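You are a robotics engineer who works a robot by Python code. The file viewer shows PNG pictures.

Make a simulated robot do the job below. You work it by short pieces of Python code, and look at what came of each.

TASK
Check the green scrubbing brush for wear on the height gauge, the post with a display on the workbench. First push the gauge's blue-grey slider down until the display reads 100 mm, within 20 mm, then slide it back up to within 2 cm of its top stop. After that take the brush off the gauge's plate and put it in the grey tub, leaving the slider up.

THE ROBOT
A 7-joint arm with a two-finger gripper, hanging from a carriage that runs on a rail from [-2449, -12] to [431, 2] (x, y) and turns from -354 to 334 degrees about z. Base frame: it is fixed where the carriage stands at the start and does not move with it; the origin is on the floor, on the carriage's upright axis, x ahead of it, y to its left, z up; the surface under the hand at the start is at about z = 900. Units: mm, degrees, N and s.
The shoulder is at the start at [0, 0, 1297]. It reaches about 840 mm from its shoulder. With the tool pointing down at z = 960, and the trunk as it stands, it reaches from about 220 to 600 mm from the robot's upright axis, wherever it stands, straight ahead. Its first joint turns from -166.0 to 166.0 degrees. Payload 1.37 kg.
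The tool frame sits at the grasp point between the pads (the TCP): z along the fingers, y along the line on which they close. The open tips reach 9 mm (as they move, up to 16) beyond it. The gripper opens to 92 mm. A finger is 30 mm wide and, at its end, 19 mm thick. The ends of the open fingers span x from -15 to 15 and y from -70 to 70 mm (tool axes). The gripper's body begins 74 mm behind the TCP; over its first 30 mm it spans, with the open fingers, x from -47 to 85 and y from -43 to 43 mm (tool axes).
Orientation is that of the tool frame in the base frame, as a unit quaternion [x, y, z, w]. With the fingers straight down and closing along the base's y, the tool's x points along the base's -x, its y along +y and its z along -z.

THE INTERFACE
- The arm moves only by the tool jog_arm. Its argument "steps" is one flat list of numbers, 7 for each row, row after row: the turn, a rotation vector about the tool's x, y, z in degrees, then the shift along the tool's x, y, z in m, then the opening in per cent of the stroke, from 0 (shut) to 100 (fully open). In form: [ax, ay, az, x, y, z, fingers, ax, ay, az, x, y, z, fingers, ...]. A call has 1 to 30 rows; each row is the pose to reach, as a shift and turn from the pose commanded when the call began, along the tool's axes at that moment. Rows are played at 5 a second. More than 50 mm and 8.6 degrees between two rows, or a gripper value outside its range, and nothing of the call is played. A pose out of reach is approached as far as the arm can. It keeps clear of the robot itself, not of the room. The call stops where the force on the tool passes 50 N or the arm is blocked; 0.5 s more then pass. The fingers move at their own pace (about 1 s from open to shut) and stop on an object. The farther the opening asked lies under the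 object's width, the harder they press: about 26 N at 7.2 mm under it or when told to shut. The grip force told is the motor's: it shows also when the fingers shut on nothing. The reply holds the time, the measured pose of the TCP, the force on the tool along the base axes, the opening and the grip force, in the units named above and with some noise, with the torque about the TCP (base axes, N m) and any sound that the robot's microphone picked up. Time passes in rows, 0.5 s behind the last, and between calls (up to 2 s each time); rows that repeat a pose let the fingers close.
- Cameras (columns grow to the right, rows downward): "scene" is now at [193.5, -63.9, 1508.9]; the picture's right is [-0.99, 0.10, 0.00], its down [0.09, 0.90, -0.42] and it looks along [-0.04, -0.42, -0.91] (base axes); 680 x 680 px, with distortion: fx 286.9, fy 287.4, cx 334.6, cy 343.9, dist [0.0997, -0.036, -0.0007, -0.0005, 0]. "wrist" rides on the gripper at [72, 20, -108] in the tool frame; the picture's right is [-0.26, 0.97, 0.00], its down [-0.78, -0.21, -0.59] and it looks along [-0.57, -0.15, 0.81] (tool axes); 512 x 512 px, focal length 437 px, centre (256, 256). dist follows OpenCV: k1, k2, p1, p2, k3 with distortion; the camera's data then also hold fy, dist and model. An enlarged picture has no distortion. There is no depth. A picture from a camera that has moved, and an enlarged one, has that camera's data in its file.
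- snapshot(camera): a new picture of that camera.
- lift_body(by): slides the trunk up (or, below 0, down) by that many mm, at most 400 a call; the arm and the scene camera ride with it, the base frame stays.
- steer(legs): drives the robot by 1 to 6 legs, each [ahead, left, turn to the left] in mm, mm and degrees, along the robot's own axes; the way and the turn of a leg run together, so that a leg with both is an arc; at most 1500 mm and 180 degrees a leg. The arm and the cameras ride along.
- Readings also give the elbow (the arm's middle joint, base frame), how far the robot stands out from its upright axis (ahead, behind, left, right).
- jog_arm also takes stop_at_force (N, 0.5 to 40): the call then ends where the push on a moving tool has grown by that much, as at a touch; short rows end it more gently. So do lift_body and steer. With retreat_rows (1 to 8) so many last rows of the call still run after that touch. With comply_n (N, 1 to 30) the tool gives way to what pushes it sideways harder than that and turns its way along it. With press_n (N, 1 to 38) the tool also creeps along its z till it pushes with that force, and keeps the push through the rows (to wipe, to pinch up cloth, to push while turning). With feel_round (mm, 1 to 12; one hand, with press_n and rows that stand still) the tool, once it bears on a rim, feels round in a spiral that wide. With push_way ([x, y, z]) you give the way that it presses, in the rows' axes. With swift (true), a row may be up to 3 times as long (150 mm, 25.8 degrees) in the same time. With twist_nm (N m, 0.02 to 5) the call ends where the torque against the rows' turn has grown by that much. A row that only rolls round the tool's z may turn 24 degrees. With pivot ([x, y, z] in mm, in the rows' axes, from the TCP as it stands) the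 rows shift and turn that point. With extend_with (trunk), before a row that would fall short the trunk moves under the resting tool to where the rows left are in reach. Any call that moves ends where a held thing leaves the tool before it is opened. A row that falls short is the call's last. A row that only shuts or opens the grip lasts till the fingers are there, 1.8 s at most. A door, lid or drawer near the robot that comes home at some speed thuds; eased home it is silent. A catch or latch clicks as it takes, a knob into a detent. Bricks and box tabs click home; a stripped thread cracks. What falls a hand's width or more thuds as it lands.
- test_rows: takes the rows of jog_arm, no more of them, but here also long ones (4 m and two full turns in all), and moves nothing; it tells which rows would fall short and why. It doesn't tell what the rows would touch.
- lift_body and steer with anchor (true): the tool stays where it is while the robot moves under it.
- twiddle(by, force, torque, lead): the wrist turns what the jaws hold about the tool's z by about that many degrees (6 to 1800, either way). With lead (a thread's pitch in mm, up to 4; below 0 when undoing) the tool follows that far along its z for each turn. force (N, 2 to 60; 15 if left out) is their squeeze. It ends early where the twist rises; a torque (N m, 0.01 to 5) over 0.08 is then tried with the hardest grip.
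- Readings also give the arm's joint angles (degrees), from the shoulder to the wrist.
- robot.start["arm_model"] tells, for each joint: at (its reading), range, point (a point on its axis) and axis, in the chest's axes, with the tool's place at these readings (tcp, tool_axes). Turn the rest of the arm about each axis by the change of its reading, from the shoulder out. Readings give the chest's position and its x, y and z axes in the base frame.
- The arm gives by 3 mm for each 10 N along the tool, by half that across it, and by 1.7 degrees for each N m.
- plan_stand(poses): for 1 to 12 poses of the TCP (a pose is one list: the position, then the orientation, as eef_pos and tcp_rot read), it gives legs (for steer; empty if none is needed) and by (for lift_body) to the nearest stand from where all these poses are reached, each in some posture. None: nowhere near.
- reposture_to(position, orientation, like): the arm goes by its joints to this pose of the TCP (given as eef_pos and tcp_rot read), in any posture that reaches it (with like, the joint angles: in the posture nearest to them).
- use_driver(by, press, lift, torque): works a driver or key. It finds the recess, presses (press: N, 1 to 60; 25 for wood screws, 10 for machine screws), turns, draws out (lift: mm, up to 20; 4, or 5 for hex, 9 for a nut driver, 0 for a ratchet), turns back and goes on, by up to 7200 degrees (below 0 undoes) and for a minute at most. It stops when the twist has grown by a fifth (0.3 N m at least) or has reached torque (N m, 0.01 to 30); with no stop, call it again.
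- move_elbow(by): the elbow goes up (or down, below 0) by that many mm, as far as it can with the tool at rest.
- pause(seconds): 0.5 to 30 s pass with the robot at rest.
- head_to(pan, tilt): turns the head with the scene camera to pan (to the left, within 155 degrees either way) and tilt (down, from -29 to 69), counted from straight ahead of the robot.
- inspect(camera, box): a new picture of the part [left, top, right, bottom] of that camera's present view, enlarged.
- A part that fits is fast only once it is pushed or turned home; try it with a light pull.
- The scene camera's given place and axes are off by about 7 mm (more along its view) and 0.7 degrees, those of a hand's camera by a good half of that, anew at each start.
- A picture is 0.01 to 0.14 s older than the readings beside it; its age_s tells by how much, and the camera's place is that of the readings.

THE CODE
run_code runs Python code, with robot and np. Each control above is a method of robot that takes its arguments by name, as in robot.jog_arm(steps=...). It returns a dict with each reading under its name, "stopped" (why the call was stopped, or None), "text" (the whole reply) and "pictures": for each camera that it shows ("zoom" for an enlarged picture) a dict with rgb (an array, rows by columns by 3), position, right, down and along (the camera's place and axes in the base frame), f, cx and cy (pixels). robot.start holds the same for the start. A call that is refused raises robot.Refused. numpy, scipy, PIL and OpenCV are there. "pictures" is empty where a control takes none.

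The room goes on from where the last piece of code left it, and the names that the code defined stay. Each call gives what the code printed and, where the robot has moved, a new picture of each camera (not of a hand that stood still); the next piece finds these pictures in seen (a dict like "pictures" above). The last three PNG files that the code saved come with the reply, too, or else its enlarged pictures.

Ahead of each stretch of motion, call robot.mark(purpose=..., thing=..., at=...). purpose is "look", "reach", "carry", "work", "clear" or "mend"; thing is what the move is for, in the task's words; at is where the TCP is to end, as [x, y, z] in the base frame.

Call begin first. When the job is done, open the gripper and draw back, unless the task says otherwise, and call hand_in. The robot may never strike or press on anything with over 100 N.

Request:
begin()

```text
The code runs in /workdir/runs/start0.
time: 0.0
eef_pos: [239.4, -275.3, 1000.2]
tcp_rot: [-0.001, 1.0, -0.001, 0.0]
force: [-1.1, 0.6, 0.3]
wrist_torque: [-0.02, -0.02, -0.01]
grip_width: 91.7
gripper_force: 0.0
joint angles: [39.3, -28.8, 95.1, 48.9, 0.0, -115.2, -39.3]
elbow: [61.2, -48.4, 1130.6]
trunk travel left (down, up): [-336.0, 324.0]
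robot x, y, heading: [0.4, 1.3, 0.0]
stands out: [330.0, 140.0, 127.0, 346.0]
chest position: [-1.0, 0.2, 1296.5]
chest axes: [[1.0, 0.0, 0.0], [0.0, 1.0, 0.0], [0.0, 0.0, 1.0]]
head pan, tilt: [-95.9, 64.9]
at 0 s; pictures: scene, wrist
```

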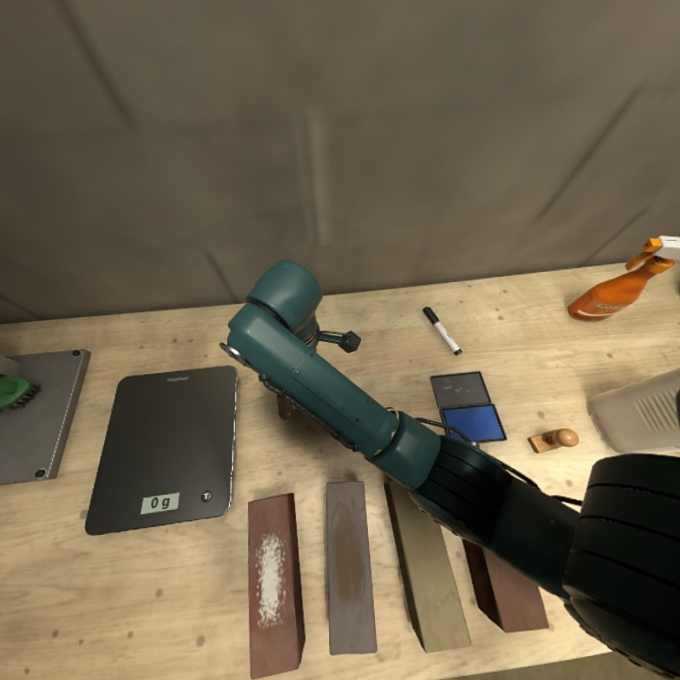

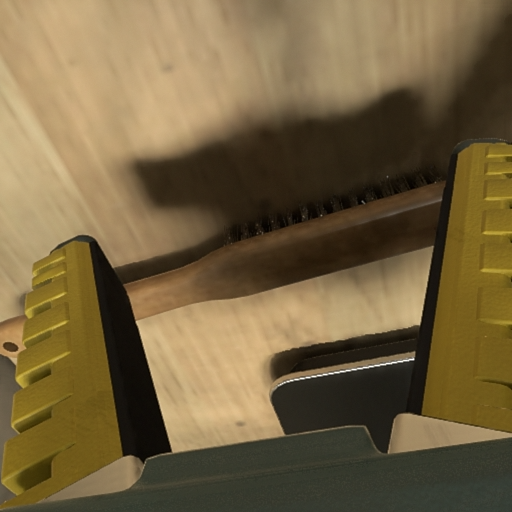

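```python
s=robot.start
for k,v in s.items():
    if k not in('pictures','text'): print(k,v)
for c,p in s['pictures'].items(): print(c,{k:v for k,v in p.items() if k!='rgb'})
pic0=s['pictures']['scene']
robot.mark(purpose="look",thing="height gauge",at=list(s['eef_pos']))
r=robot.head_to(pan=-35,tilt=42)
print(r['text'])
```

```text
stopped None
time 0.0
eef_pos [239.4, -275.3, 1000.2]
tcp_rot [-0.001, 1.0, -0.001, 0.0]
force [-1.1, 0.6, 0.3]
wrist_torque [-0.02, -0.02, -0.01]
grip_width 91.7
gripper_force 0.0
joint angles [39.3, -28.8, 95.1, 48.9, 0.0, -115.2, -39.3]
elbow [61.2, -48.4, 1130.6]
trunk travel left (down, up) [-336.0, 324.0]
robot x, y, heading [0.4, 1.3, 0.0]
stands out [330.0, 140.0, 127.0, 346.0]
chest position [-1.0, 0.2, 1296.5]
chest axes [[1.0, 0.0, 0.0], [0.0, 1.0, 0.0], [0.0, 0.0, 1.0]]
head pan, tilt [-95.9, 64.9]
arm_model {'at': [39.28, -28.8, 95.11, 48.91, -0.02, -115.17, -39.29], 'range': [[-164.0, 164.0], [-66.0, 124.0], [-26.0, 95.0], [2.0, 147.0], [-164.0, 164.0], [-115.0, 115.0], [-172.0, 172.0]], 'point': [[0.0, 0.0, 98.3], [0.0, 0.0, 0.0], [-58.1, 47.5, -136.6], [63.3, -51.8, -167.1], [140.1, -114.6, -159.1], [240.5, -274.8, -74.6], [240.6, -274.8, -144.6]], 'axis': [[0.0, 0.0, -1.0], [-0.6331, -0.7741, 0.0], [-0.6331, -0.7741, 0.0], [-0.6331, -0.7741, 0.0], [0.7002, -0.5727, 0.4263], [-0.6332, -0.774, 0.0004], [0.0007, -0.001, -1.0]], 'slides': [False, False, False, False, False, False, False], 'tcp': [240.7, -275.0, -297.6], 'tool_axes': [[-1.0, 0.0, -0.0007], [0.0, 1.0, -0.001], [0.0007, -0.001, -1.0]]}
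scene {'position': array([ 193.5,  -63.9, 1508.9]), 'right': array([-0.9948,  0.102 ,  0.    ]), 'down': array([ 0.0924,  0.9009, -0.4241]), 'along': array([-0.0433, -0.4219, -0.9056]), 'f': 286.9, 'cx': 334.6, 'cy': 343.9, 'fy': 287.4, 'dist': array([ 0.0997, -0.036 , -0.0007, -0.0005,  0.    ]), 'model': 'radial', 'age_s': 0.021}
wrist {'position': array([ 169.8, -254. , 1107.3]), 'right': array([2.619e-01, 9.651e-01, 1.000e-04]), 'down': array([ 0.7788, -0.2114,  0.5906]), 'along': array([ 0.57  , -0.1546, -0.807 ]), 'f': 437.3, 'cx': 256.0, 'cy': 256.0, 'age_s': 0.028}
time: 1.7
eef_pos: [239.4, -275.3, 1000.2]
tcp_rot: [-0.001, 1.0, -0.001, 0.0]
force: [-0.5, 1.0, 0.1]
wrist_torque: [0.03, -0.02, -0.01]
grip_width: 91.7
gripper_force: 0.0
joint angles: [39.3, -28.8, 95.1, 48.9, 0.0, -115.2, -39.3]
elbow: [61.2, -48.4, 1130.6]
trunk travel left (down, up): [-336.0, 324.0]
robot x, y, heading: [0.4, 1.3, 0.0]
stands out: [338.0, 140.0, 127.0, 346.0]
chest position: [-1.0, 0.2, 1296.5]
chest axes: [[1.0, 0.0, 0.0], [0.0, 1.0, 0.0], [0.0, 0.0, 1.0]]
head pan, tilt: [-35.1, 41.9]
at 2 s; pictures: scene, wrist
```

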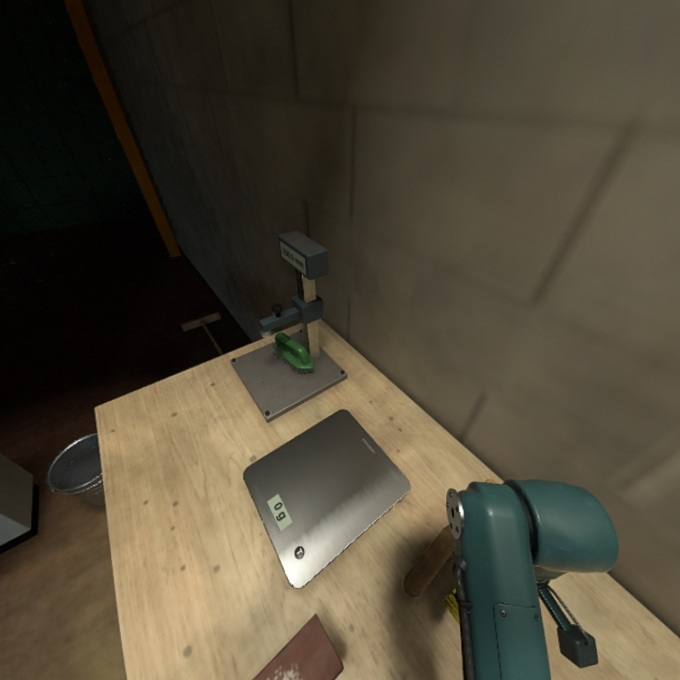

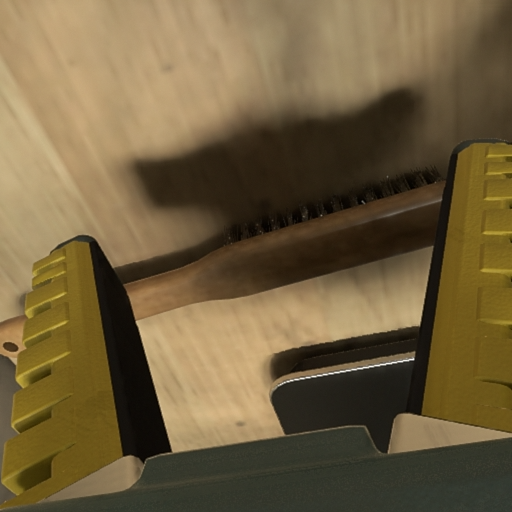

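```python
import cv2
from PIL import Image
from scipy.spatial.transform import Rotation as R
pic1=seen['scene']
print({k:v for k,v in pic1.items() if k!='rgb'})
z1=robot.inspect(camera='scene',box=[195,222,395,422])['pictures']['zoom']
print({k:v for k,v in z1.items() if k!='rgb'}, z1['rgb'].shape)
z1b=robot.inspect(camera='scene',box=[238,272,348,382])['pictures']['zoom']
```

```text
{'position': array([ 273.4,  -51.5, 1540.2]), 'right': array([-0.5747, -0.8184,  0.    ]), 'down': array([-0.5469,  0.3841, -0.7439]), 'along': array([ 0.6088, -0.4275, -0.6683]), 'f': 286.9, 'cx': 334.6, 'cy': 343.9, 'fy': 287.4, 'dist': array([ 0.0997, -0.036 , -0.0007, -0.0005,  0.    ]), 'model': 'radial', 'age_s': 0.034}
{'position': array([ 273.4,  -51.5, 1540.2]), 'right': array([-0.5747, -0.8184,  0.    ]), 'down': array([-0.5469,  0.3841, -0.7439]), 'along': array([ 0.6088, -0.4275, -0.6683]), 'f': 991.5, 'cx': 472.0, 'cy': 412.6, 'age_s': 0.034} (680, 680, 3)
at 2 s; pictures: 004_zoom.png, 005_zoom.png
```

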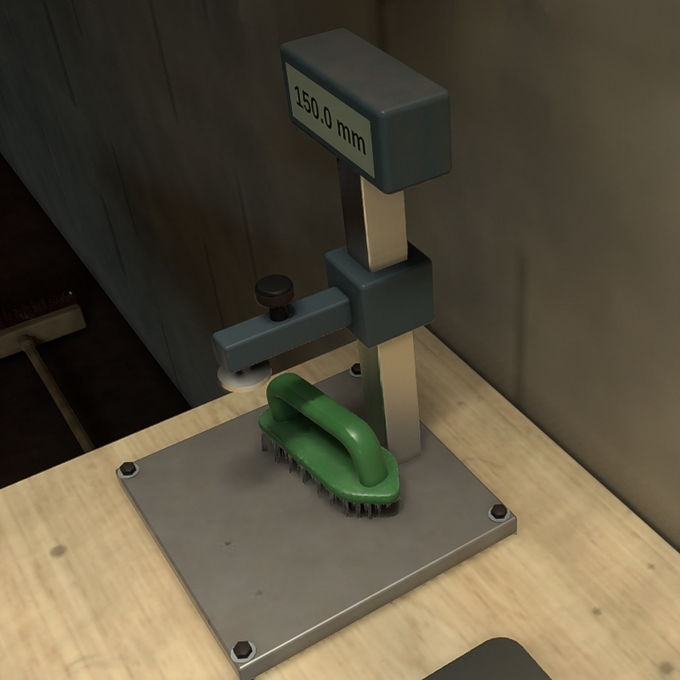

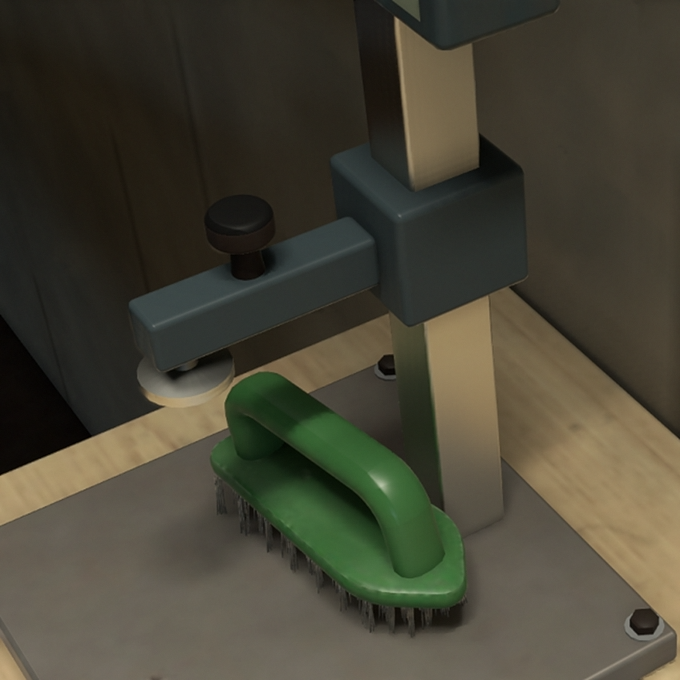

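```python
def ray(p,u,v):
    if 'dist' in p and p.get('dist') is not None:
        K=np.array([[p['f'],0,p['cx']],[0,p.get('fy',p['f']),p['cy']],[0,0,1]])
        x,y=cv2.undistortPointsIter(np.array([[[u,v]]],float),K,np.array(p['dist'],float),None,None,(3,100,1e-9))[0,0]
    else:
        x=(u-p['cx'])/p['f']; y=(v-p['cy'])/p.get('fy',p['f'])
    d=np.array(p['along'])+x*np.array(p['right'])+y*np.array(p['down'])
    return np.array(p['position'],float), d/np.linalg.norm(d)
def onz(p,u,v,z):
    o,d=ray(p,u,v); return o+d*(z-o[2])/d[2]
def proj(p,X):
    X=np.atleast_2d(np.array(X,float))-np.array(p['position'])
    c=np.stack([X@p['right'],X@p['down'],X@p['along']],1)
    K=np.array([[p['f'],0,p['cx']],[0,p.get('fy',p['f']),p['cy']],[0,0,1]])
    D=np.array(p['dist'],float) if p.get('dist') is not None else np.zeros(5)
    return cv2.projectPoints(c,np.zeros(3),np.zeros(3),K,D)[0][:,0]
def tri(*obs):
    A=np.zeros((3,3));b=np.zeros(3);rs=[]
    for p,u,v in obs:
        o,d=ray(p,u,v);M=np.eye(3)-np.outer(d,d);A+=M;b+=M@o;rs.append((o,M))
    X=np.linalg.solve(A,b)
    return X.round(1),[round(float(np.linalg.norm(M@(X-o))),1) for o,M in rs]
np.set_printoptions(suppress=True,precision=3)
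for n,uv in dict(bFL=(127,468),bFR=(243,650),bBR=(499,511),bBL=(357,369),postfoot=(388,463),postfoot2=(422,455)).items():
    print(n,onz(z1,*uv,915))
print(tri((z1,243,650),(pic0,40,473.5)),tri((z1,499,511),(pic0,77,353)))
for n,uv in dict(wall=(400,289),wall2=(10,324),front=(500,670),tub1=(590,400),tub2=(612,452)).items(): print(n,onz(pic0,*uv,900))
for n,uv in dict(c1=(96,407),c2=(323,320),w=(480,458)).items(): print(n,onz(pic1,*uv,900))
```

```text
bFL [ 958.796 -158.306  915.   ]
bFR [ 724.407 -159.721  915.   ]
bBR [ 727.37  -398.306  915.   ]
bBL [ 961.474 -395.256  915.   ]
postfoot [ 830.932 -351.335  915.   ]
postfoot2 [ 822.054 -381.735  915.   ]
(array([ 711.5, -148. ,  925.6]), [10.2, 10.2]) (array([ 719.4, -385.1,  917.8]), [10.4, 10.4])
wall [ -17.298 -484.031  900.   ]
wall2 [ 889.695 -471.271  900.   ]
front [-23.289 201.826 900.   ]
tub1 [-342.894 -167.986  900.   ]
tub2 [-335.411  -69.074  900.   ]
c1 [1010.584  181.712  900.   ]
c2 [ 988.478 -501.541  900.   ]
w [ 351.255 -508.63   900.   ]
at 2 s; pictures: none, as the robot has not moved
```

```python
robot.mark(purpose="look",thing="grey tub",at=list(s['eef_pos']))
r=robot.head_to(pan=-150,tilt=42)
pic2=robot.snapshot(camera='scene')['pictures']['scene']
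print({k:v for k,v in pic2.items() if k!='rgb'})
```

```text
{'position': array([ 122.4,  -44.9, 1540.2]), 'right': array([-0.501,  0.865,  0.   ]), 'down': array([ 0.578,  0.335, -0.744]), 'along': array([-0.644, -0.373, -0.668]), 'f': 286.9, 'cx': 334.6, 'cy': 343.9, 'fy': 287.4, 'dist': array([ 0.1  , -0.036, -0.001, -0.001,  0.   ]), 'model': 'radial', 'age_s': 0.044}
at 4 s; pictures: scene, wrist
```

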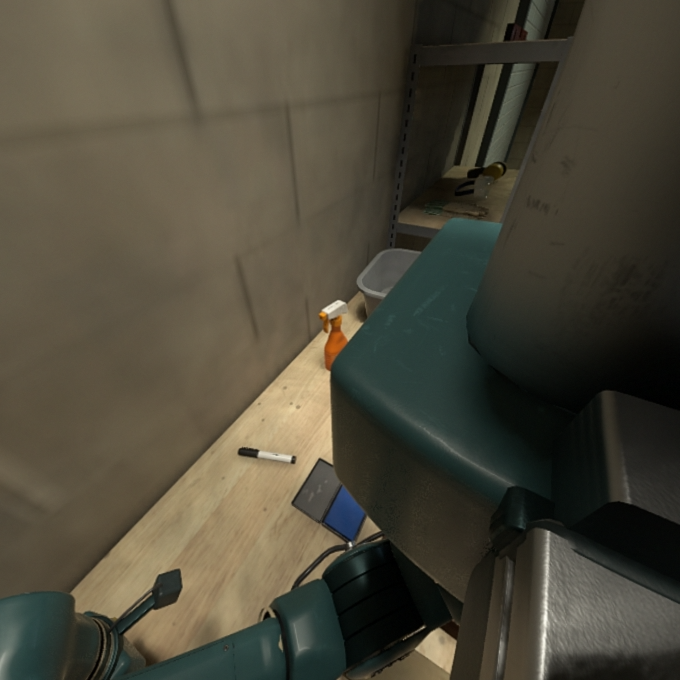

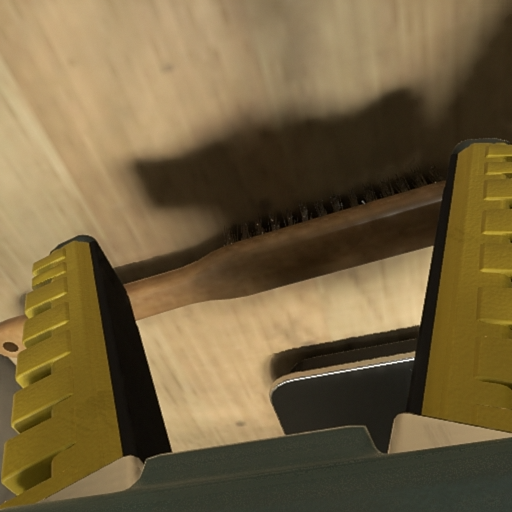

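```python
z2=robot.inspect(camera='scene',box=[300,230,450,380])['pictures']['zoom']
for zz in (900,1000,1050): print(zz,onz(pic2,358,284,zz),onz(pic2,385,250,zz),onz(pic2,368,316,zz))
Image.fromarray(pic0['rgb'][200:500,480:680]).resize((600,900),Image.BICUBIC).save('a.png')
Image.fromarray(z2['rgb']).save('b.png')
```

```text
900 [-879.751 -508.622  900.   ] [-1248.834  -539.574   900.   ] [-691.762 -372.401  900.   ]
1000 [-723.214 -436.188 1000.   ] [-1034.646  -462.305  1000.   ] [-564.589 -321.245 1000.   ]
1050 [-644.945 -399.971 1050.   ] [-927.552 -423.671 1050.   ] [-501.002 -295.667 1050.   ]
at 4 s; pictures: a.png, b.png
```

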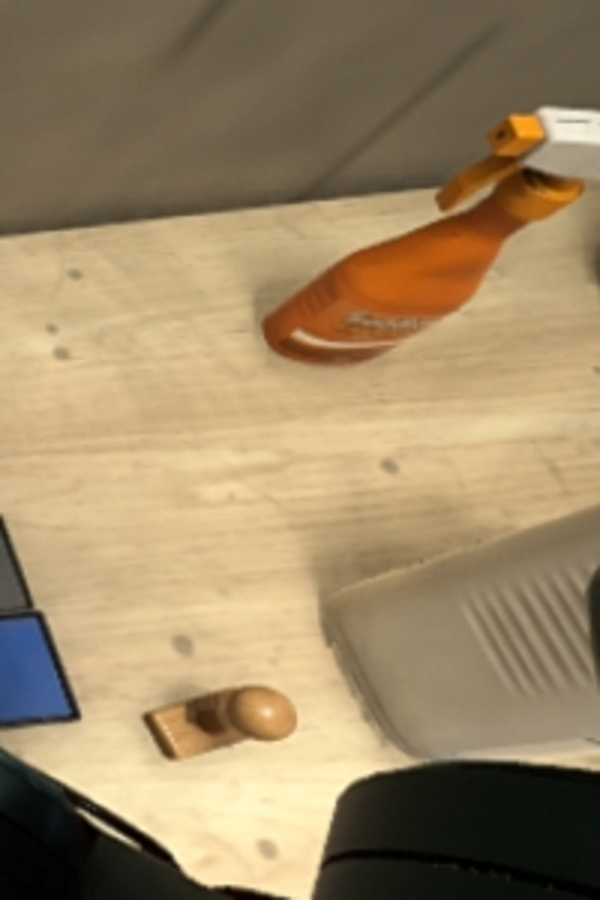

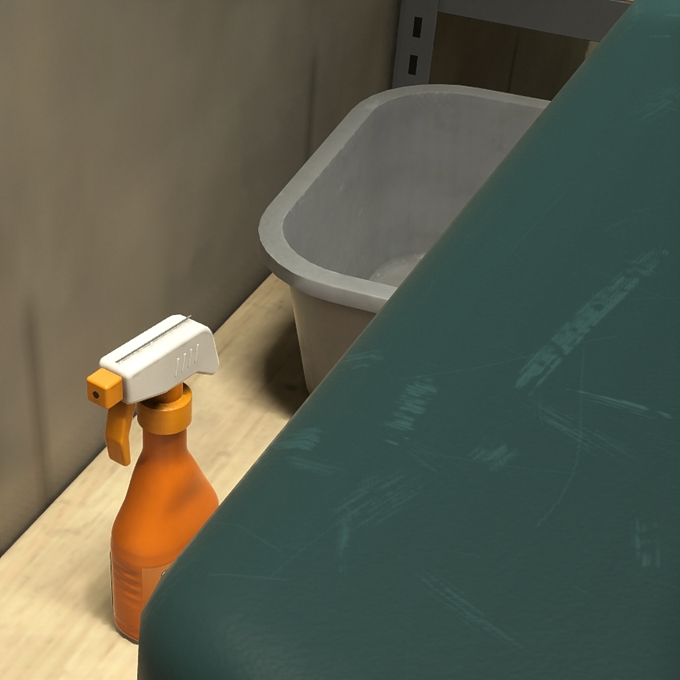

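```python
def onx(p,u,v,x):
    o,d=ray(p,u,v); return (o+d*(x-o[0])/d[0]).round(1)
def ony(p,u,v,y):
    o,d=ray(p,u,v); return (o+d*(y-o[1])/d[1]).round(1)
for n,uv in dict(knobtop=(239,213),stemfoot=(247,270),armtip_top=(140,314),armroot_top=(361,228),disc=(186,372)).items(): print(n,onx(z1b,*uv,843))
for n,uv in dict(armtip_top_near=(152,329),armtip_bot_near=(160,371),armroot=(373,239)).items(): print(n,onx(z1b,*uv,831))
for n,uv in dict(blk_top=(399,217),blk_bot=(408,326),blk_topback=(522,170)).items(): print(n,onx(z1b,*uv,810))
for n,uv in dict(disp_top_front=(332,79),disp_top_back=(397,60)).items(): print(n,onx(z1,*uv,843))
for n,uv in dict(a=(383,113),b=(281,47),c=(388,193)).items(): print(n,ony(z1,*uv,-337))
for zz in (975,985,995): print(zz,onz(z1b,262,378,zz),onz(z1b,395,468,zz))
for zz in (945,): print(zz,onz(z1b,212,458,zz),onz(z1b,460,590,zz),onz(z1b,370,590,zz))
```

```text
knobtop [ 843.  -276.6 1129.7]
stemfoot [ 843.  -276.1 1101.6]
armtip_top [ 843.  -228.2 1100.1]
armroot_top [ 843.  -329.7 1101. ]
disc [ 843.  -242.2 1063.2]
armtip_top_near [ 831.  -228.  1100.3]
armtip_bot_near [ 831.  -227.6 1078.8]
armroot [ 831.  -328.9 1102.6]
blk_top [ 810.  -331.1 1124.8]
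blk_bot [ 810.  -330.7 1068.9]
blk_topback [ 810.  -390.7 1124.9]
disp_top_front [ 843.  -339.  1267.8]
disp_top_back [ 843.  -389.3 1268.6]
a [ 774.8 -337.  1270.8]
b [ 912.5 -337.  1266.8]
c [ 774.9 -337.  1215.9]
975 [ 922.539 -306.188  975.   ] [ 828.062 -326.762  975.   ]
985 [ 911.054 -301.682  985.   ] [ 818.248 -321.892  985.   ]
995 [ 899.569 -297.176  995.   ] [ 808.435 -317.022  995.   ]
945 [ 915.792 -271.042  945.   ] [ 769.243 -324.07   945.   ] [ 792.879 -290.411  945.   ]
at 4 s; pictures: none, as the robot has not moved
```

```python
am=robot.start['arm_model']
Q0=np.array(am['at']);PT=np.array(am['point']);AX=np.array(am['axis']);RG=np.array(am['range'])
def fk(q,chest=np.zeros(3),hd=0):
    Rm=np.eye(3);t=np.zeros(3);pts=[];axs=[]
    for i in range(7):
        pts.append(Rm@PT[i]+t);axs.append(Rm@AX[i])
        Ri=R.from_rotvec(AX[i]/np.linalg.norm(AX[i])*np.radians(q[i]-Q0[i])).as_matrix()
        t=t+Rm@(PT[i]-Ri@PT[i]);Rm=Rm@Ri
    H=R.from_euler('z',hd,degrees=True).as_matrix()
    return H@(Rm@np.array(am['tcp'])+t)+chest,H@Rm@np.array(am['tool_axes']).T,np.array(pts)@H.T+chest,np.array(axs)@H.T
from scipy.optimize import least_squares
def ik(p,Rm,chest,q0=Q0,hd=0):
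    def f(q):
        a,b,_,_=fk(q,chest,hd)
        return np.r_[a-p,R.from_matrix(b@Rm.T).as_rotvec()*300,(q-q0)*0.01]
    sol=least_squares(f,np.clip(q0,RG[:,0]+.1,RG[:,1]-.1),bounds=(RG[:,0],RG[:,1]))
    return sol.x.round(1),round(float(np.linalg.norm(sol.fun[:6])),1)
def ori(head,tilt):
    # fingers lean by tilt from straight down toward compass direction head; camera side trails
    return R.from_euler('z',head,degrees=True).as_matrix()@R.from_euler('y',-tilt,degrees=True).as_matrix()@np.diag([-1.,1,-1])
def quat(M): return list(R.from_matrix(M).as_quat())
Rz180=np.diag([-1.,-1,1])
for cx in (250,330,400,430):
  for cz in (1296,1400,1480):
    ch=np.array([cx,0,cz])
    print(cx,cz)
    print('  knob45',ik(np.array([843,-276,1125]),ori(0,45),ch))
    print('  armtop',ik(np.array([843,-245,1092]),ori(-90,0),ch))
    print('  brush ',ik(np.array([825,-320,975]),ori(12,45),ch))
print(ori(0,45))
```

```text
250 1296
  knob45 (array([ 26. ,  28.4,  60.5,  29.7,  18.5, -77.3, -23.2]), 0.0)
  armtop (array([ 16.8,  91.7, -12.6,  19.5,  -0.2, -95.8,  73.2]), 24.1)
  brush  (array([ 34.7,  34.9,  37.5,  26.6,  33.6, -68.4, -50.6]), 0.0)
250 1400
  knob45 (array([ 26. ,  21.6,  55. ,  29.8,  19.9, -65.9, -27.5]), 0.0)
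  armtop (array([ 16.8,  82.2, -12.6,  19.5,  -0.2, -85.9,  73.2]), 28.5)
  brush  (array([ 35.1,  49. ,   8.3,  25.1,  39.1, -55.2, -62.1]), 0.0)
250 1480
  knob45 (array([ 26.1,  22.3,  45.6,  28.1,  22. , -56.1, -31.8]), 0.0)
  armtop (array([ 16.6,  75. , -12.6,  19.5,  -0.3, -77.3,  73.4]), 41.3)
  brush  (array([ 34.7,  57.7, -12.6,  26.5,  44.1, -44.6, -70.6]), 28.3)
330 1296
  knob45 (array([ 30.6,   5.9,  79.8,  38.8,  21.2, -84.3, -25. ]), 0.0)
  armtop (array([  19.4,   53.9,   38.6,   17.9,    0. , -110.4,   70.6]), 0.0)
  brush  (array([ 40.2,  11. ,  60.2,  33.6,  35.1, -76.2, -51.9]), 0.0)
330 1400
  knob45 (array([ 30.7,  -1.8,  73.8,  39.5,  22.3, -72.2, -29.9]), 0.0)
  armtop (array([ 19.4,  46.4,  34.6,  18.3,   0. , -99.3,  70.6]), 0.0)
  brush  (array([ 40.4,  16.3,  43.7,  30.3,  38.3, -64.8, -61.2]), 0.0)
330 1480
  knob45 (array([ 30.8,  -2.2,  65.6,  37.5,  24.1, -62.5, -34.5]), 0.0)
  armtop (array([ 19.4,  48.3,  22.3,  17.8,   0. , -88.4,  70.6]), 0.0)
  brush  (array([ 40.9,  30.9,  19. ,  27.1,  43.5, -54.9, -71.7]), 0.0)
400 1296
  knob45 (array([ 36.1, -12.2,  92. ,  48.3,  24.6, -89.2, -27.6]), 0.0)
  armtop (array([  22.1,   29.7,   70.9,   14.4,    0. , -115. ,   67.9]), 0.0)
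  brush  (array([ 46.3,  -5.4,  72.6,  40.3,  37.4, -81.9, -55. ]), 0.0)
400 1400
  knob45 (array([ 36.1, -20. ,  84.7,  49.6,  25.4, -76.7, -33.5]), 0.0)
  armtop (array([  22.1,   20.3,   61.4,   24.8,    0. , -106.5,   67.9]), 0.0)
  brush  (array([ 46.5,  -1. ,  58.1,  36.3,  39.6, -70.9, -64.2]), 0.0)
400 1480
  knob45 (array([ 36.3, -20.2,  76.6,  46.8,  27. , -66.9, -38.7]), 0.0)
  armtop (array([ 22.1,  18.8,  53.6,  23.7,   0. , -96.1,  67.9]), 0.0)
  brush  (array([ 46.8,   9. ,  40.6,  31.7,  43.2, -62.1, -73.2]), 0.0)
430 1296
  knob45 (array([ 39. , -19.3,  95. ,  53.9,  26.4, -91.6, -29. ]), 0.0)
  armtop (array([  23.5,   20.9,   83.7,   10.4,    0. , -115. ,   66.5]), 0.0)
  brush  (array([ 49.3, -11.5,  76.7,  43.2,  38.6, -84.4, -56.8]), 0.0)
430 1400
  knob45 (array([ 39. , -27.2,  87.8,  54.5,  27. , -78.6, -35.5]), 0.0)
  armtop (array([  23.5,   10.9,   69.5,   28.1,    0. , -108.5,   66.5]), 0.0)
  brush  (array([ 49.5,  -7.2,  62.5,  38.8,  40.4, -73.4, -66.1]), 0.0)
430 1480
  knob45 (array([ 39.1, -27.2,  79.8,  51.2,  28.6, -68.7, -41.1]), 0.0)
  armtop (array([ 23.5,   9. ,  62.1,  27. ,   0. , -98.1,  66.5]), 0.0)
  brush  (array([ 49.8,   2.3,  46.3,  33.8,  43.5, -64.8, -74.8]), 0.0)
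[[-0.707  0.     0.707]
 [ 0.     1.     0.   ]
 [-0.707  0.    -0.707]]
at 4 s; pictures: none, as the robot has not moved
```

```python
robot.mark(purpose="reach",thing="gauge's blue-grey slider",at=[609,-274,1000])
robot.head_to(pan=-47,tilt=52)
r=robot.steer(legs=[[370,0,0]])
print(r['text'])
pic3=robot.snapshot(camera='scene')['pictures']['scene']
c=proj(pic3,[843,-290,1075])[0];print(c)
z3=robot.inspect(camera='scene',box=[int(c[0]-130),int(c[1]-130),int(c[0]+130),int(c[1]+130)])['pictures']['zoom']
c=proj(pic3,[843,-290,1040])[0];print(c)
z3b=robot.inspect(camera='scene',box=[int(c[0]-60),int(c[1]-60),int(c[0]+60),int(c[1]+60)])['pictures']['zoom']
```

```text
time: 8.7
eef_pos: [613.5, -271.8, 999.8]
tcp_rot: [-0.002, 1.0, -0.002, 0.0]
force: [-0.5, 0.4, 0.7]
wrist_torque: [0.0, -0.03, 0.01]
grip_width: 91.7
gripper_force: 0.0
joint angles: [39.3, -28.8, 95.1, 48.9, 0.0, -115.2, -39.3]
elbow: [433.6, -52.6, 1129.7]
trunk travel left (down, up): [-336.0, 324.0]
robot x, y, heading: [373.9, 2.2, 0.2]
stands out: [339.0, 140.0, 127.0, 346.0]
chest position: [370.8, 2.0, 1296.7]
chest axes: [[1.0, 0.0045, -0.0001], [-0.0045, 1.0, 0.0], [0.0001, 0.0, 1.0]]
head pan, tilt: [-47.1, 52.0]
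[335.724 357.145]
[335.669 367.215]
at 9 s; pictures: scene, wrist, 013_zoom.png, 014_zoom.png
```

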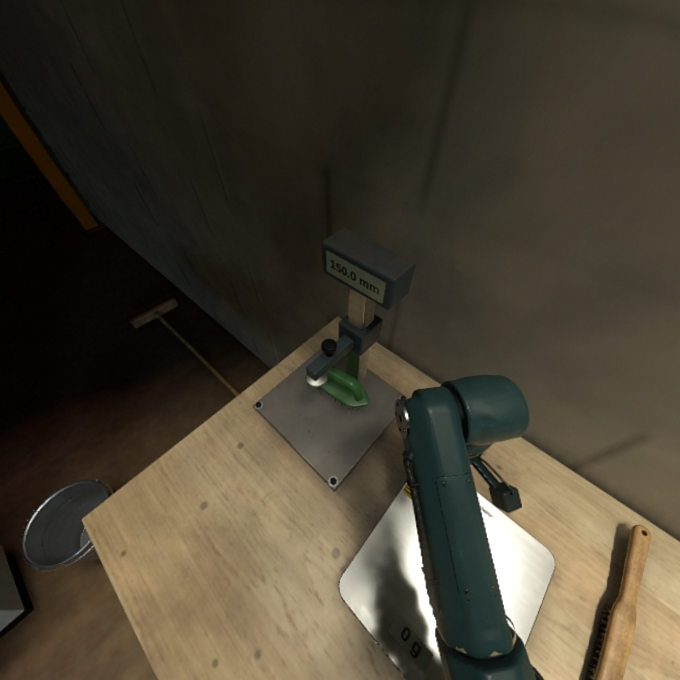

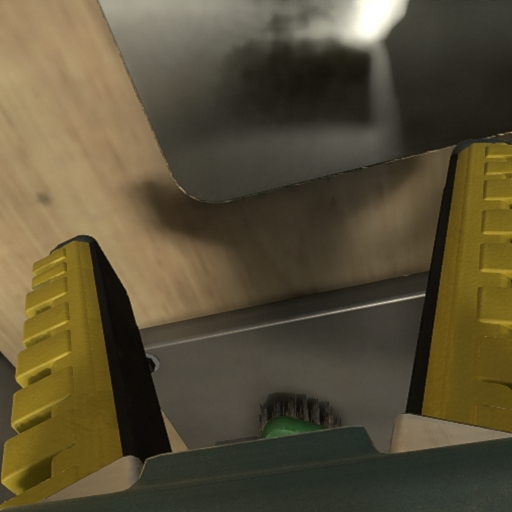

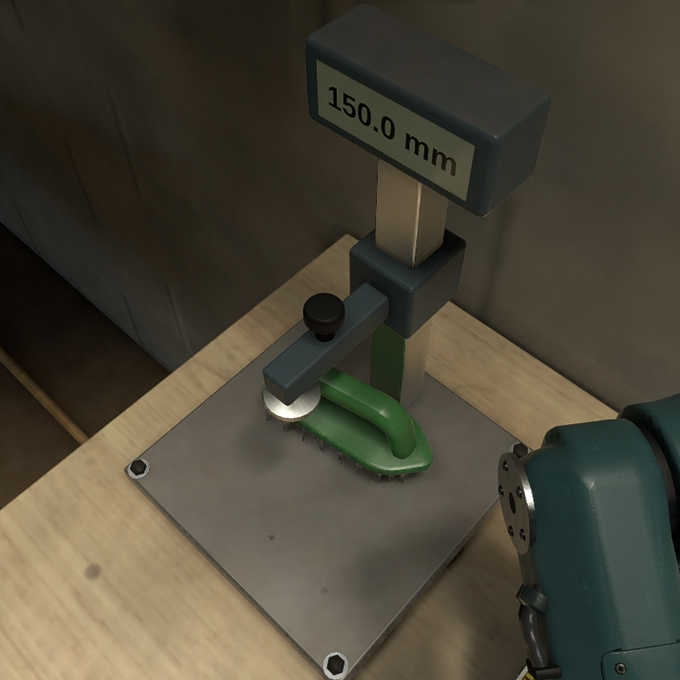

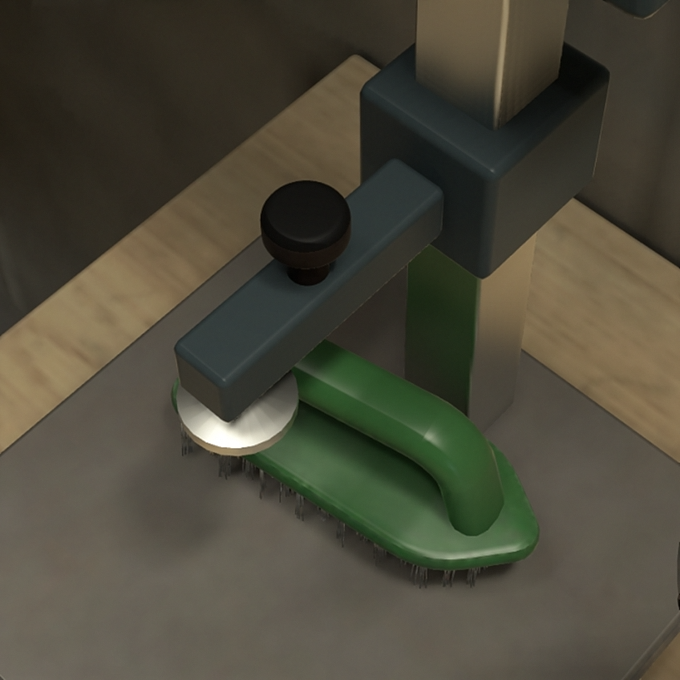

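```python
w3=seen['wrist']
print('boltFL',tri((z1,127,468),(z3,138,467)))
print('boltFR',tri((z1,243,650),(z3,336,664)))
print('knobtop',tri((z1b,239,213),(z3b,305,214)))
print('arm tip near top',tri((z1b,152,329),(z3b,221,382)))
print('arm tip far top',tri((z1b,130,301),(z3b,177,347)))
print('arm root near top',tri((z1b,373,239),(z3b,440,191)))
print('blk top near',tri((z1b,399,217),(z3b,491,172)))
print('blk bot near',tri((z1b,408,326),(z3b,482,278)))
print('blk top back',tri((z1b,522,170),(z3b,608,70)))
print('disc',tri((z1b,186,372),(z3b,238,400)))
print('disp',tri((z1,383,113),(z3,496,141)),tri((z1,388,193),(z3,480,217)))
print('post top near',tri((z1b,413,191),(z3b,498,126)))
print('post foot back',tri((z1b,503,516),(z3b,513,403)))
print('handle foot',tri((z1b,420,560),(z3b,476,512)))
print('handle mid',tri((z1b,335,428),(z3b,372,392)))
print('handle bend',tri((z1b,395,478),(z3b,455,445)))
print('tip',tri((z1b,459,592),(z3b,531,545)))
print('bristle',tri((z1b,372,630),(z3b,421,586)))
```

```text
boltFL (array([ 958.1, -156.3,  915.4]), [1.9, 1.9])
boltFR (array([ 723.1, -157.7,  916.6]), [1.7, 1.7])
knobtop (array([ 845.3, -276.1, 1127.3]), [1.6, 1.6])
arm tip near top (array([ 835.9, -228.2, 1095.9]), [1.5, 1.5])
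arm tip far top (array([ 853.4, -226.8, 1099.3]), [1.9, 1.9])
arm root near top (array([ 834.8, -329.5, 1098.9]), [1.5, 1.5])
blk top near (array([ 818.9, -334.7, 1117.2]), [1.2, 1.2])
blk bot near (array([ 816.2, -332.9, 1062.8]), [1.2, 1.2])
blk top back (array([ 818.2, -395.2, 1118. ]), [0.8, 0.8])
disc (array([ 843.1, -240.7, 1062.5]), [1.7, 1.7])
disp (array([ 779.4, -338.7, 1267.4]), [1.3, 1.3]) (array([ 779.5, -338.6, 1212. ]), [1.4, 1.4])
post top near (array([ 827.7, -347.6, 1121. ]), [0.3, 0.3])
post foot back (array([ 824. , -379.8,  915.4]), [2.0, 2.0])
handle foot (array([ 792.3, -314.6,  948.4]), [2.6, 2.6])
handle mid (array([ 836.3, -300.7, 1005. ]), [2.4, 2.4])
handle bend (array([ 803. , -311. ,  993.5]), [3.1, 3.1])
tip (array([ 768.9, -320.8,  943.4]), [2.7, 2.7])
bristle (array([ 797.2, -289.1,  913. ]), [1.9, 1.9])
at 9 s; pictures: none, as the robot has not moved
```

```python
from scipy.spatial.transform import Slerp
from scipy.interpolate import PchipInterpolator
last=r
def pose(r=None):
    r=r or last
    return np.array(r['eef_pos'],float),R.from_quat(r['tcp_rot']).as_matrix()
def rows_for(wps,g0,v=35,w=6.5,p0=None,R0=None,hold=0):
    if p0 is None: p0,R0=pose()
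    P=[p0]+[np.array(x[0],float) for x in wps];Rs=[R0]+[x[1] for x in wps];G=[g0]+[x[2] for x in wps]
    rv=np.array([R.from_matrix(R0.T@m).as_rotvec(degrees=True) for m in Rs])
    d=[max(np.linalg.norm(P[i+1]-P[i])/v,np.degrees(R.from_matrix(Rs[i].T@Rs[i+1]).magnitude())/w,1e-3) for i in range(len(wps))]
    S=np.r_[0,np.cumsum(d)]
    f=PchipInterpolator(S,np.c_[rv,(np.array(P)-p0)@R0/1000,np.clip(np.array(G)/92*100,0,100)])
    n=int(np.ceil(S[-1]))+2
    sp=np.array([min(1,(i+1)/3,(n-i)/3) for i in range(n)]);ss=np.cumsum(sp)/sp.sum()*S[-1]
    rows=f(ss);rows[:,6]=np.clip(rows[:,6],0,100)
    rows=np.vstack([rows]+[rows[-1:]]*hold)
    return [float(x) for x in rows.ravel()]
def brief(r): print({k:r.get(k) for k in ('stopped','time','eef_pos','tcp_rot','force','wrist_torque','grip_width','gripper_force','joint angles')})
Rk=ori(-8,55);K=np.array([844,-276,1125.])
pre=K-60*Rk[:,2];print(pre)
st=rows_for([(pre,Rk,52)],92)
t=robot.test_rows(steps=st);print(len(st)//7,t['text'])
print(ik(pre,Rk,np.array([371,2,1296.])),ik(K-[0,0,50],Rk,np.array([371,2,1296.])))
```

```text
[ 795.329 -269.16  1159.415]
11 every row is in reach
(array([ 36. , -26.6,  95. ,  64.4,  22.9, -82. , -20.3]), 0.0) (array([ 32.5, -21.7,  86.2,  53.7,  21.6, -67.3, -23.3]), 0.0)
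at 9 s; pictures: scene, wrist
```

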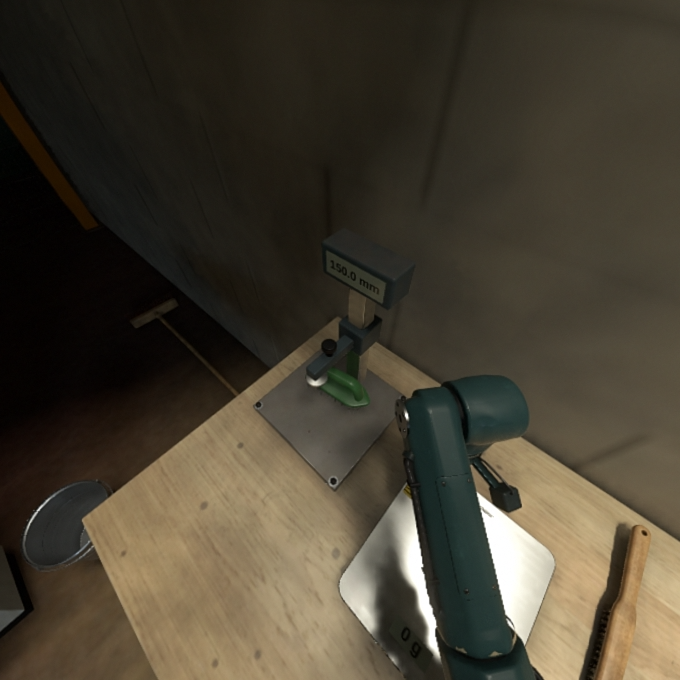

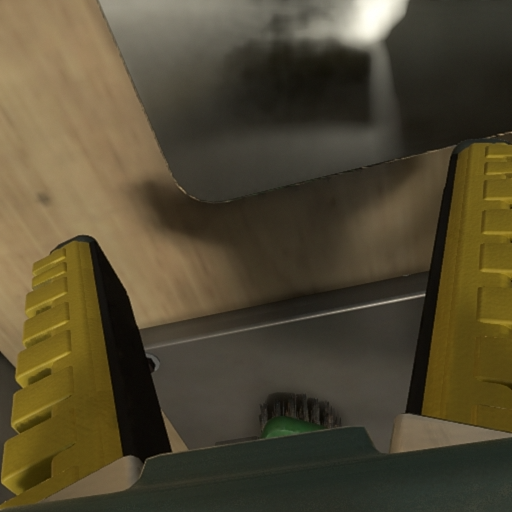

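```python
pre=np.array([780,-267,1127.])
st=rows_for([(pre,Rk,52)],92)
print(robot.test_rows(steps=st)['text'])
robot.mark(purpose="reach",thing="gauge's blue-grey slider",at=list(K))
last=robot.jog_arm(steps=st);brief(last)
w4=robot.snapshot(camera='wrist')['pictures']['wrist']
print(proj(w4,[[844,-276,1127],[844,-276,1099],[835,-228,1097],[818,-334,1117]]))
z4=robot.inspect(camera='scene',box=[260,230,480,450])['pictures']['zoom']
```

```text
every row is in reach
{'stopped': None, 'time': 11.8, 'eef_pos': [780.7, -266.8, 1127.7], 'tcp_rot': [0.061, 0.884, -0.031, 0.462], 'force': [0.9, -0.6, -0.8], 'wrist_torque': [-0.05, -0.03, -0.07], 'grip_width': 51.6, 'gripper_force': 1.8, 'joint angles': [37.7, -28.7, 84.1, 77.3, 24.0, -82.1, -21.3]}
[[273.614 243.647]
 [259.858 181.977]
 [367.233 143.342]
 [124.494 252.549]]
at 12 s; pictures: scene, wrist, 021_zoom.png
```

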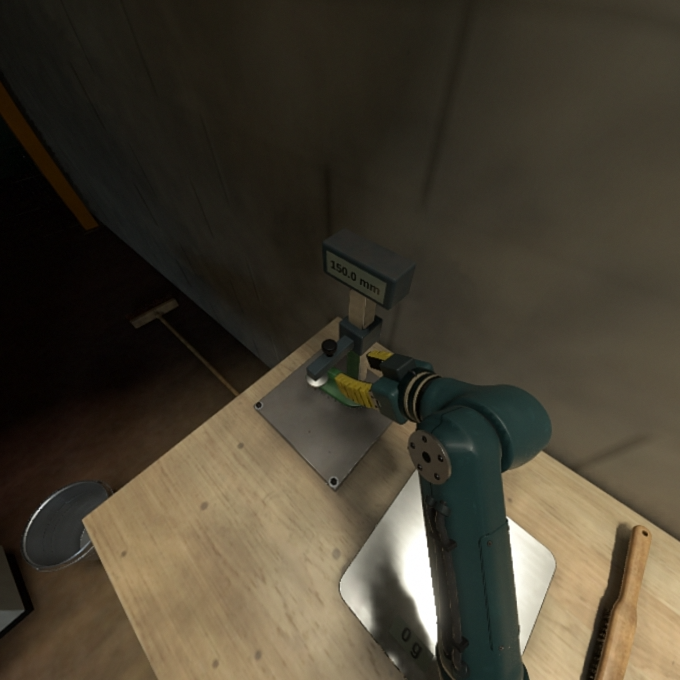

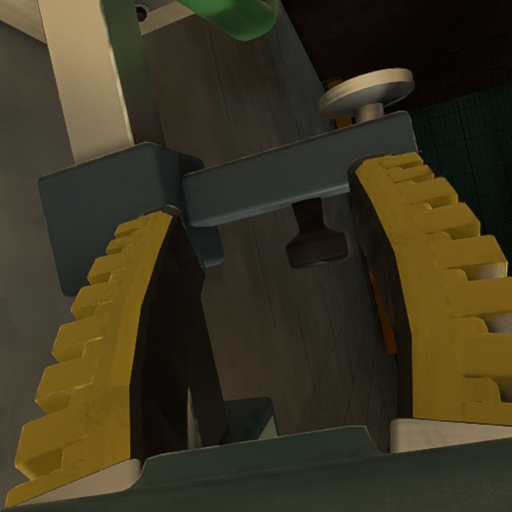

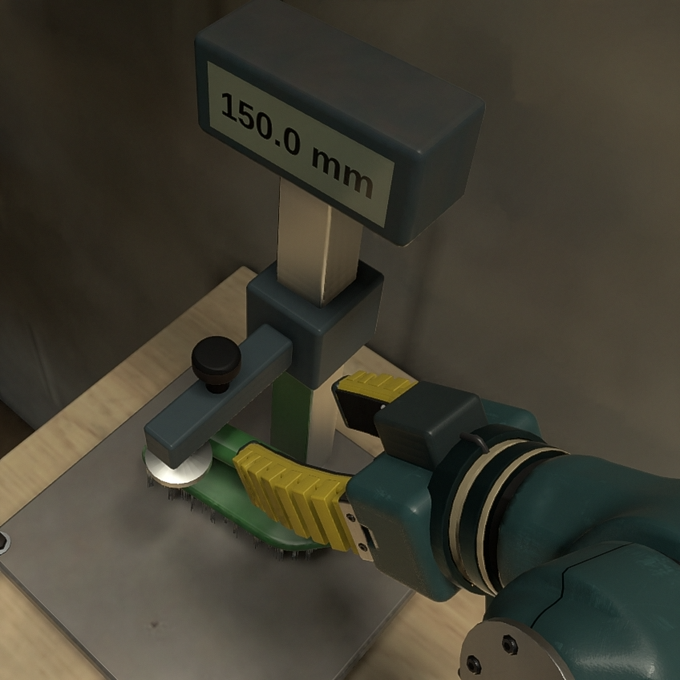

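```python
wz4=robot.inspect(camera='wrist',box=[120,30,440,350])['pictures']['zoom']
z4b=robot.inspect(camera='scene',box=[295,305,405,415])['pictures']['zoom']
def show(p,name,pts=None,gam=0.6,sc=1):
    im=(255*(p['rgb']/255.)**gam).astype(np.uint8).copy()
    if sc!=1: im=cv2.resize(im,None,fx=sc,fy=sc,interpolation=cv2.INTER_CUBIC)
    if pts is not None:
        for u,v in proj(p,pts): cv2.circle(im,(int(round(u*sc)),int(round(v*sc))),3,(255,0,0),-1)
    Image.fromarray(im).save(name)
p4,R4=pose()
tips=[p4+R4@np.array([x,y,z]) for x in(-15,0,15) for y in(-25.8,25.8) for z in (0,12)]
show(wz4,'a.png',tips);show(z4b,'b.png',tips)
print(wz4['rgb'].shape,{k:v for k,v in wz4.items() if k!='rgb'})
```

```text
(512, 512, 3) {'position': array([ 655.9, -228. , 1129.9]), 'right': array([0.283, 0.934, 0.218]), 'down': array([-0.067, -0.207,  0.976]), 'along': array([ 0.957, -0.291,  0.004]), 'f': 699.6, 'cx': 217.6, 'cy': 361.6, 'age_s': 0.054}
at 12 s; pictures: a.png, b.png
```

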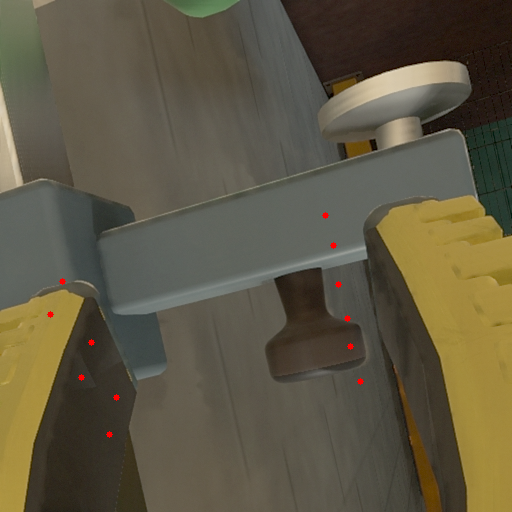

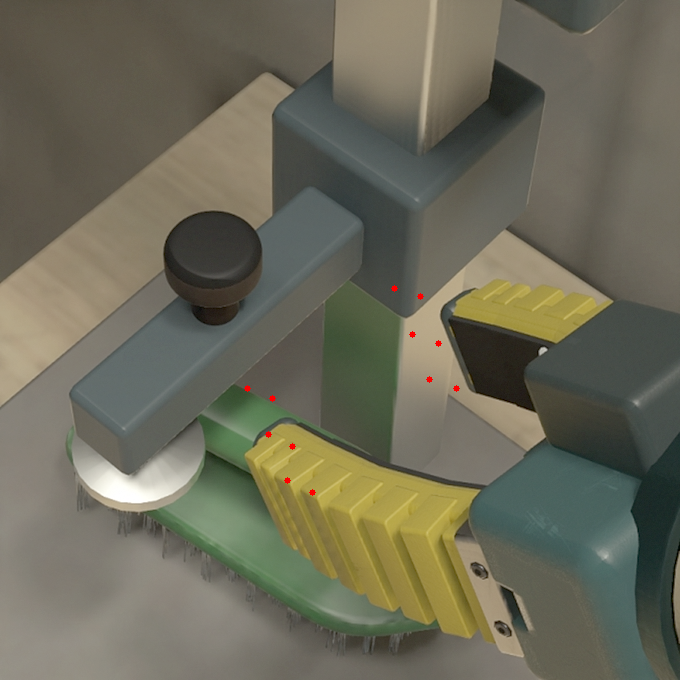

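```python
def corr(p,e):
    M=np.array([p['right'],p['down'],p['along']]).T
    M2=M@R.from_rotvec(np.radians(e[3:])).as_matrix()
    q=dict(p);q['position']=np.array(p['position'])+M@e[:3];q['right'],q['down'],q['along']=M2.T
    return q
obs={
'knob':[('s',z1b,239,213),('s',z3b,305,214),('s',z4b,213,250),('w',wz4,318,371)],
'stemfoot':[('s',z1b,247,269),('s',z3b,310,268),('w',wz4,299,277)],
'tipbot':[('s',z1b,160,371),('s',z3b,226,421),('w',wz4,459,129)],
'roottop':[('s',z1b,373,239),('s',z3b,440,191),('w',wz4,116,312)],
'rootbot':[('s',z1b,377,285),('s',z3b,440,235),('w',wz4,100,235)],
'blkbot':[('s',z1b,408,326),('s',z3b,482,278),('w',wz4,47,181)],
'blkbotback':[('s',z1b,527,277),('s',z3b,593,175),('w',w4,38,181)],
'blktopback':[('s',z1b,522,170),('s',z3b,608,70),('w',w4,63,294)],
'boltFL':[('s',z1,127,468),('s',z3,138,467)],
'boltFR':[('s',z1,243,650),('s',z3,336,664),('s',pic0,40,473.5)],
'boltBR':[('s',z1,499,511),('s',z3,521,451),('s',pic0,77,353)],
'disp':[('s',z1,383,113),('s',z3,496,141)],
'dispb':[('s',z1,388,193),('s',z3,480,217)],
'bench':[('s',pic1,96,407),('s',pic3,82.5,519)],
'penA':[('s',pic0,425.5,308),('s',pic2,238,451.5)],
'penB':[('s',pic0,459.5,354),('s',pic2,296,460)],
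}
names=list(obs)
X0=np.array([tri(*[o[1:] for o in obs[n]])[0] for n in names])
fobs=[('s',z4b,262,432,-1,1),('s',z4b,447,303,-1,-1),('s',z4b,470,385,1,-1),('w',wz4,98,287,1,-1),('w',wz4,367,218,1,1),('w',wz4,136,385,-1,-1)]
def rr(c,p,u,v,X,es,ew):
    q=corr(p,es if c=='s' else ew);o,d=ray(q,u,v);e=(X-o)-d*((X-o)@d)
    return e/(0.5 if c=='w' else (0.9 if p['f']>500 else 2.0))
def res(x):
    es,ew,ft=x[:6],x[6:12],x[12:15];X=x[15:].reshape(-1,3);out=[]
    for n,Xi in zip(names,X):
        for o in obs[n]: out.append(rr(*o,Xi,es,ew))
    for c,p,u,v,sx,sy in fobs: out.append(rr(c,p,u,v,p4+R4@(ft*[sx,sy,1]),es,ew)*.6)
    out+= [es[:3]/[6,6,9],es[3:]/.6,ew[:3]/3.5,ew[3:]/.35,(ft-[12,25.8,12])/3]
    return np.concatenate(out)
sol=least_squares(res,np.r_[np.zeros(12),12,25.8,12,X0.ravel()])
es,ew=sol.x[:6],sol.x[6:12];print(es,ew,sol.x[12:15],sol.cost)
C=np.sqrt(np.diag(np.linalg.inv(sol.jac.T@sol.jac)))
for n,X,sd in zip(names,sol.x[15:].reshape(-1,3),C[15:].reshape(-1,3)): print(n,X.round(1),sd.round(1))
```

```text
[-4.142 -6.232 -5.8   -0.056 -0.733  0.524] [-6.271  0.596 -1.558 -0.024 -0.289  0.016] [12.734 28.351 13.533] 21.753906805934648
knob [ 851.1 -266.3 1138.5] [1.7 0.7 1.2]
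stemfoot [ 850.6 -265.8 1111.4] [1.8 0.7 1.3]
tipbot [ 841.7 -217.1 1086. ] [1.8 0.7 1.4]
roottop [ 841.8 -319.4 1108.9] [1.8 0.9 1.3]
rootbot [ 840.5 -318.5 1086.1] [1.8 0.9 1.4]
blkbot [ 824.5 -323.  1071.6] [1.8 1.  1.5]
blkbotback [ 823.8 -384.4 1072.3] [1.8 1.3 1.5]
blktopback [ 824.8 -385.3 1127.3] [1.7 1.2 1.3]
boltFL [ 969.  -145.   925.4] [2.8 1.1 3.6]
boltFR [ 733.8 -147.   923.6] [1.7 1.1 2.7]
boltBR [ 734.2 -384.1  924.6] [1.8 1.5 2.7]
disp [ 784.5 -330.2 1276.8] [2.3 1.7 1.9]
dispb [ 785.5 -329.8 1221.3] [2.2 1.6 2. ]
bench [1037.   203.   900.9] [6.4 3.3 7.3]
penA [ -44.8 -409.5  931.1] [ 8.6 14.7 25. ]
penB [-102.5 -296.1  902.5] [10.9 10.3 26.3]
at 12 s; pictures: none, as the robot has not moved
```

```python
K=np.array([850,-266,1135.])
robot.mark(purpose="reach",thing="gauge's blue-grey slider",at=list(K))
last=robot.jog_arm(steps=rows_for([(K,Rk,52)],52,v=20));brief(last)
w5=robot.snapshot(camera='wrist')['pictures']['wrist']
z5=robot.inspect(camera='scene',box=[285,295,395,405])['pictures']['zoom']
p5,R5=pose()
show(corr(w5,ew),'a.png',[p5,[851.1,-266.3,1138.5]]);show(corr(z5,es),'b.png',[p5,[851.1,-266.3,1138.5]])
```

```text
{'stopped': None, 'time': 13.5, 'eef_pos': [849.4, -265.8, 1134.7], 'tcp_rot': [0.062, 0.884, -0.032, 0.461], 'force': [0.3, 0.5, -0.1], 'wrist_torque': [0.01, -0.03, 0.01], 'grip_width': 51.6, 'gripper_force': 2.0, 'joint angles': [31.1, -13.1, 79.6, 63.7, 19.0, -77.9, -17.6]}
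at 13 s; pictures: scene, wrist, a.png, b.png
```

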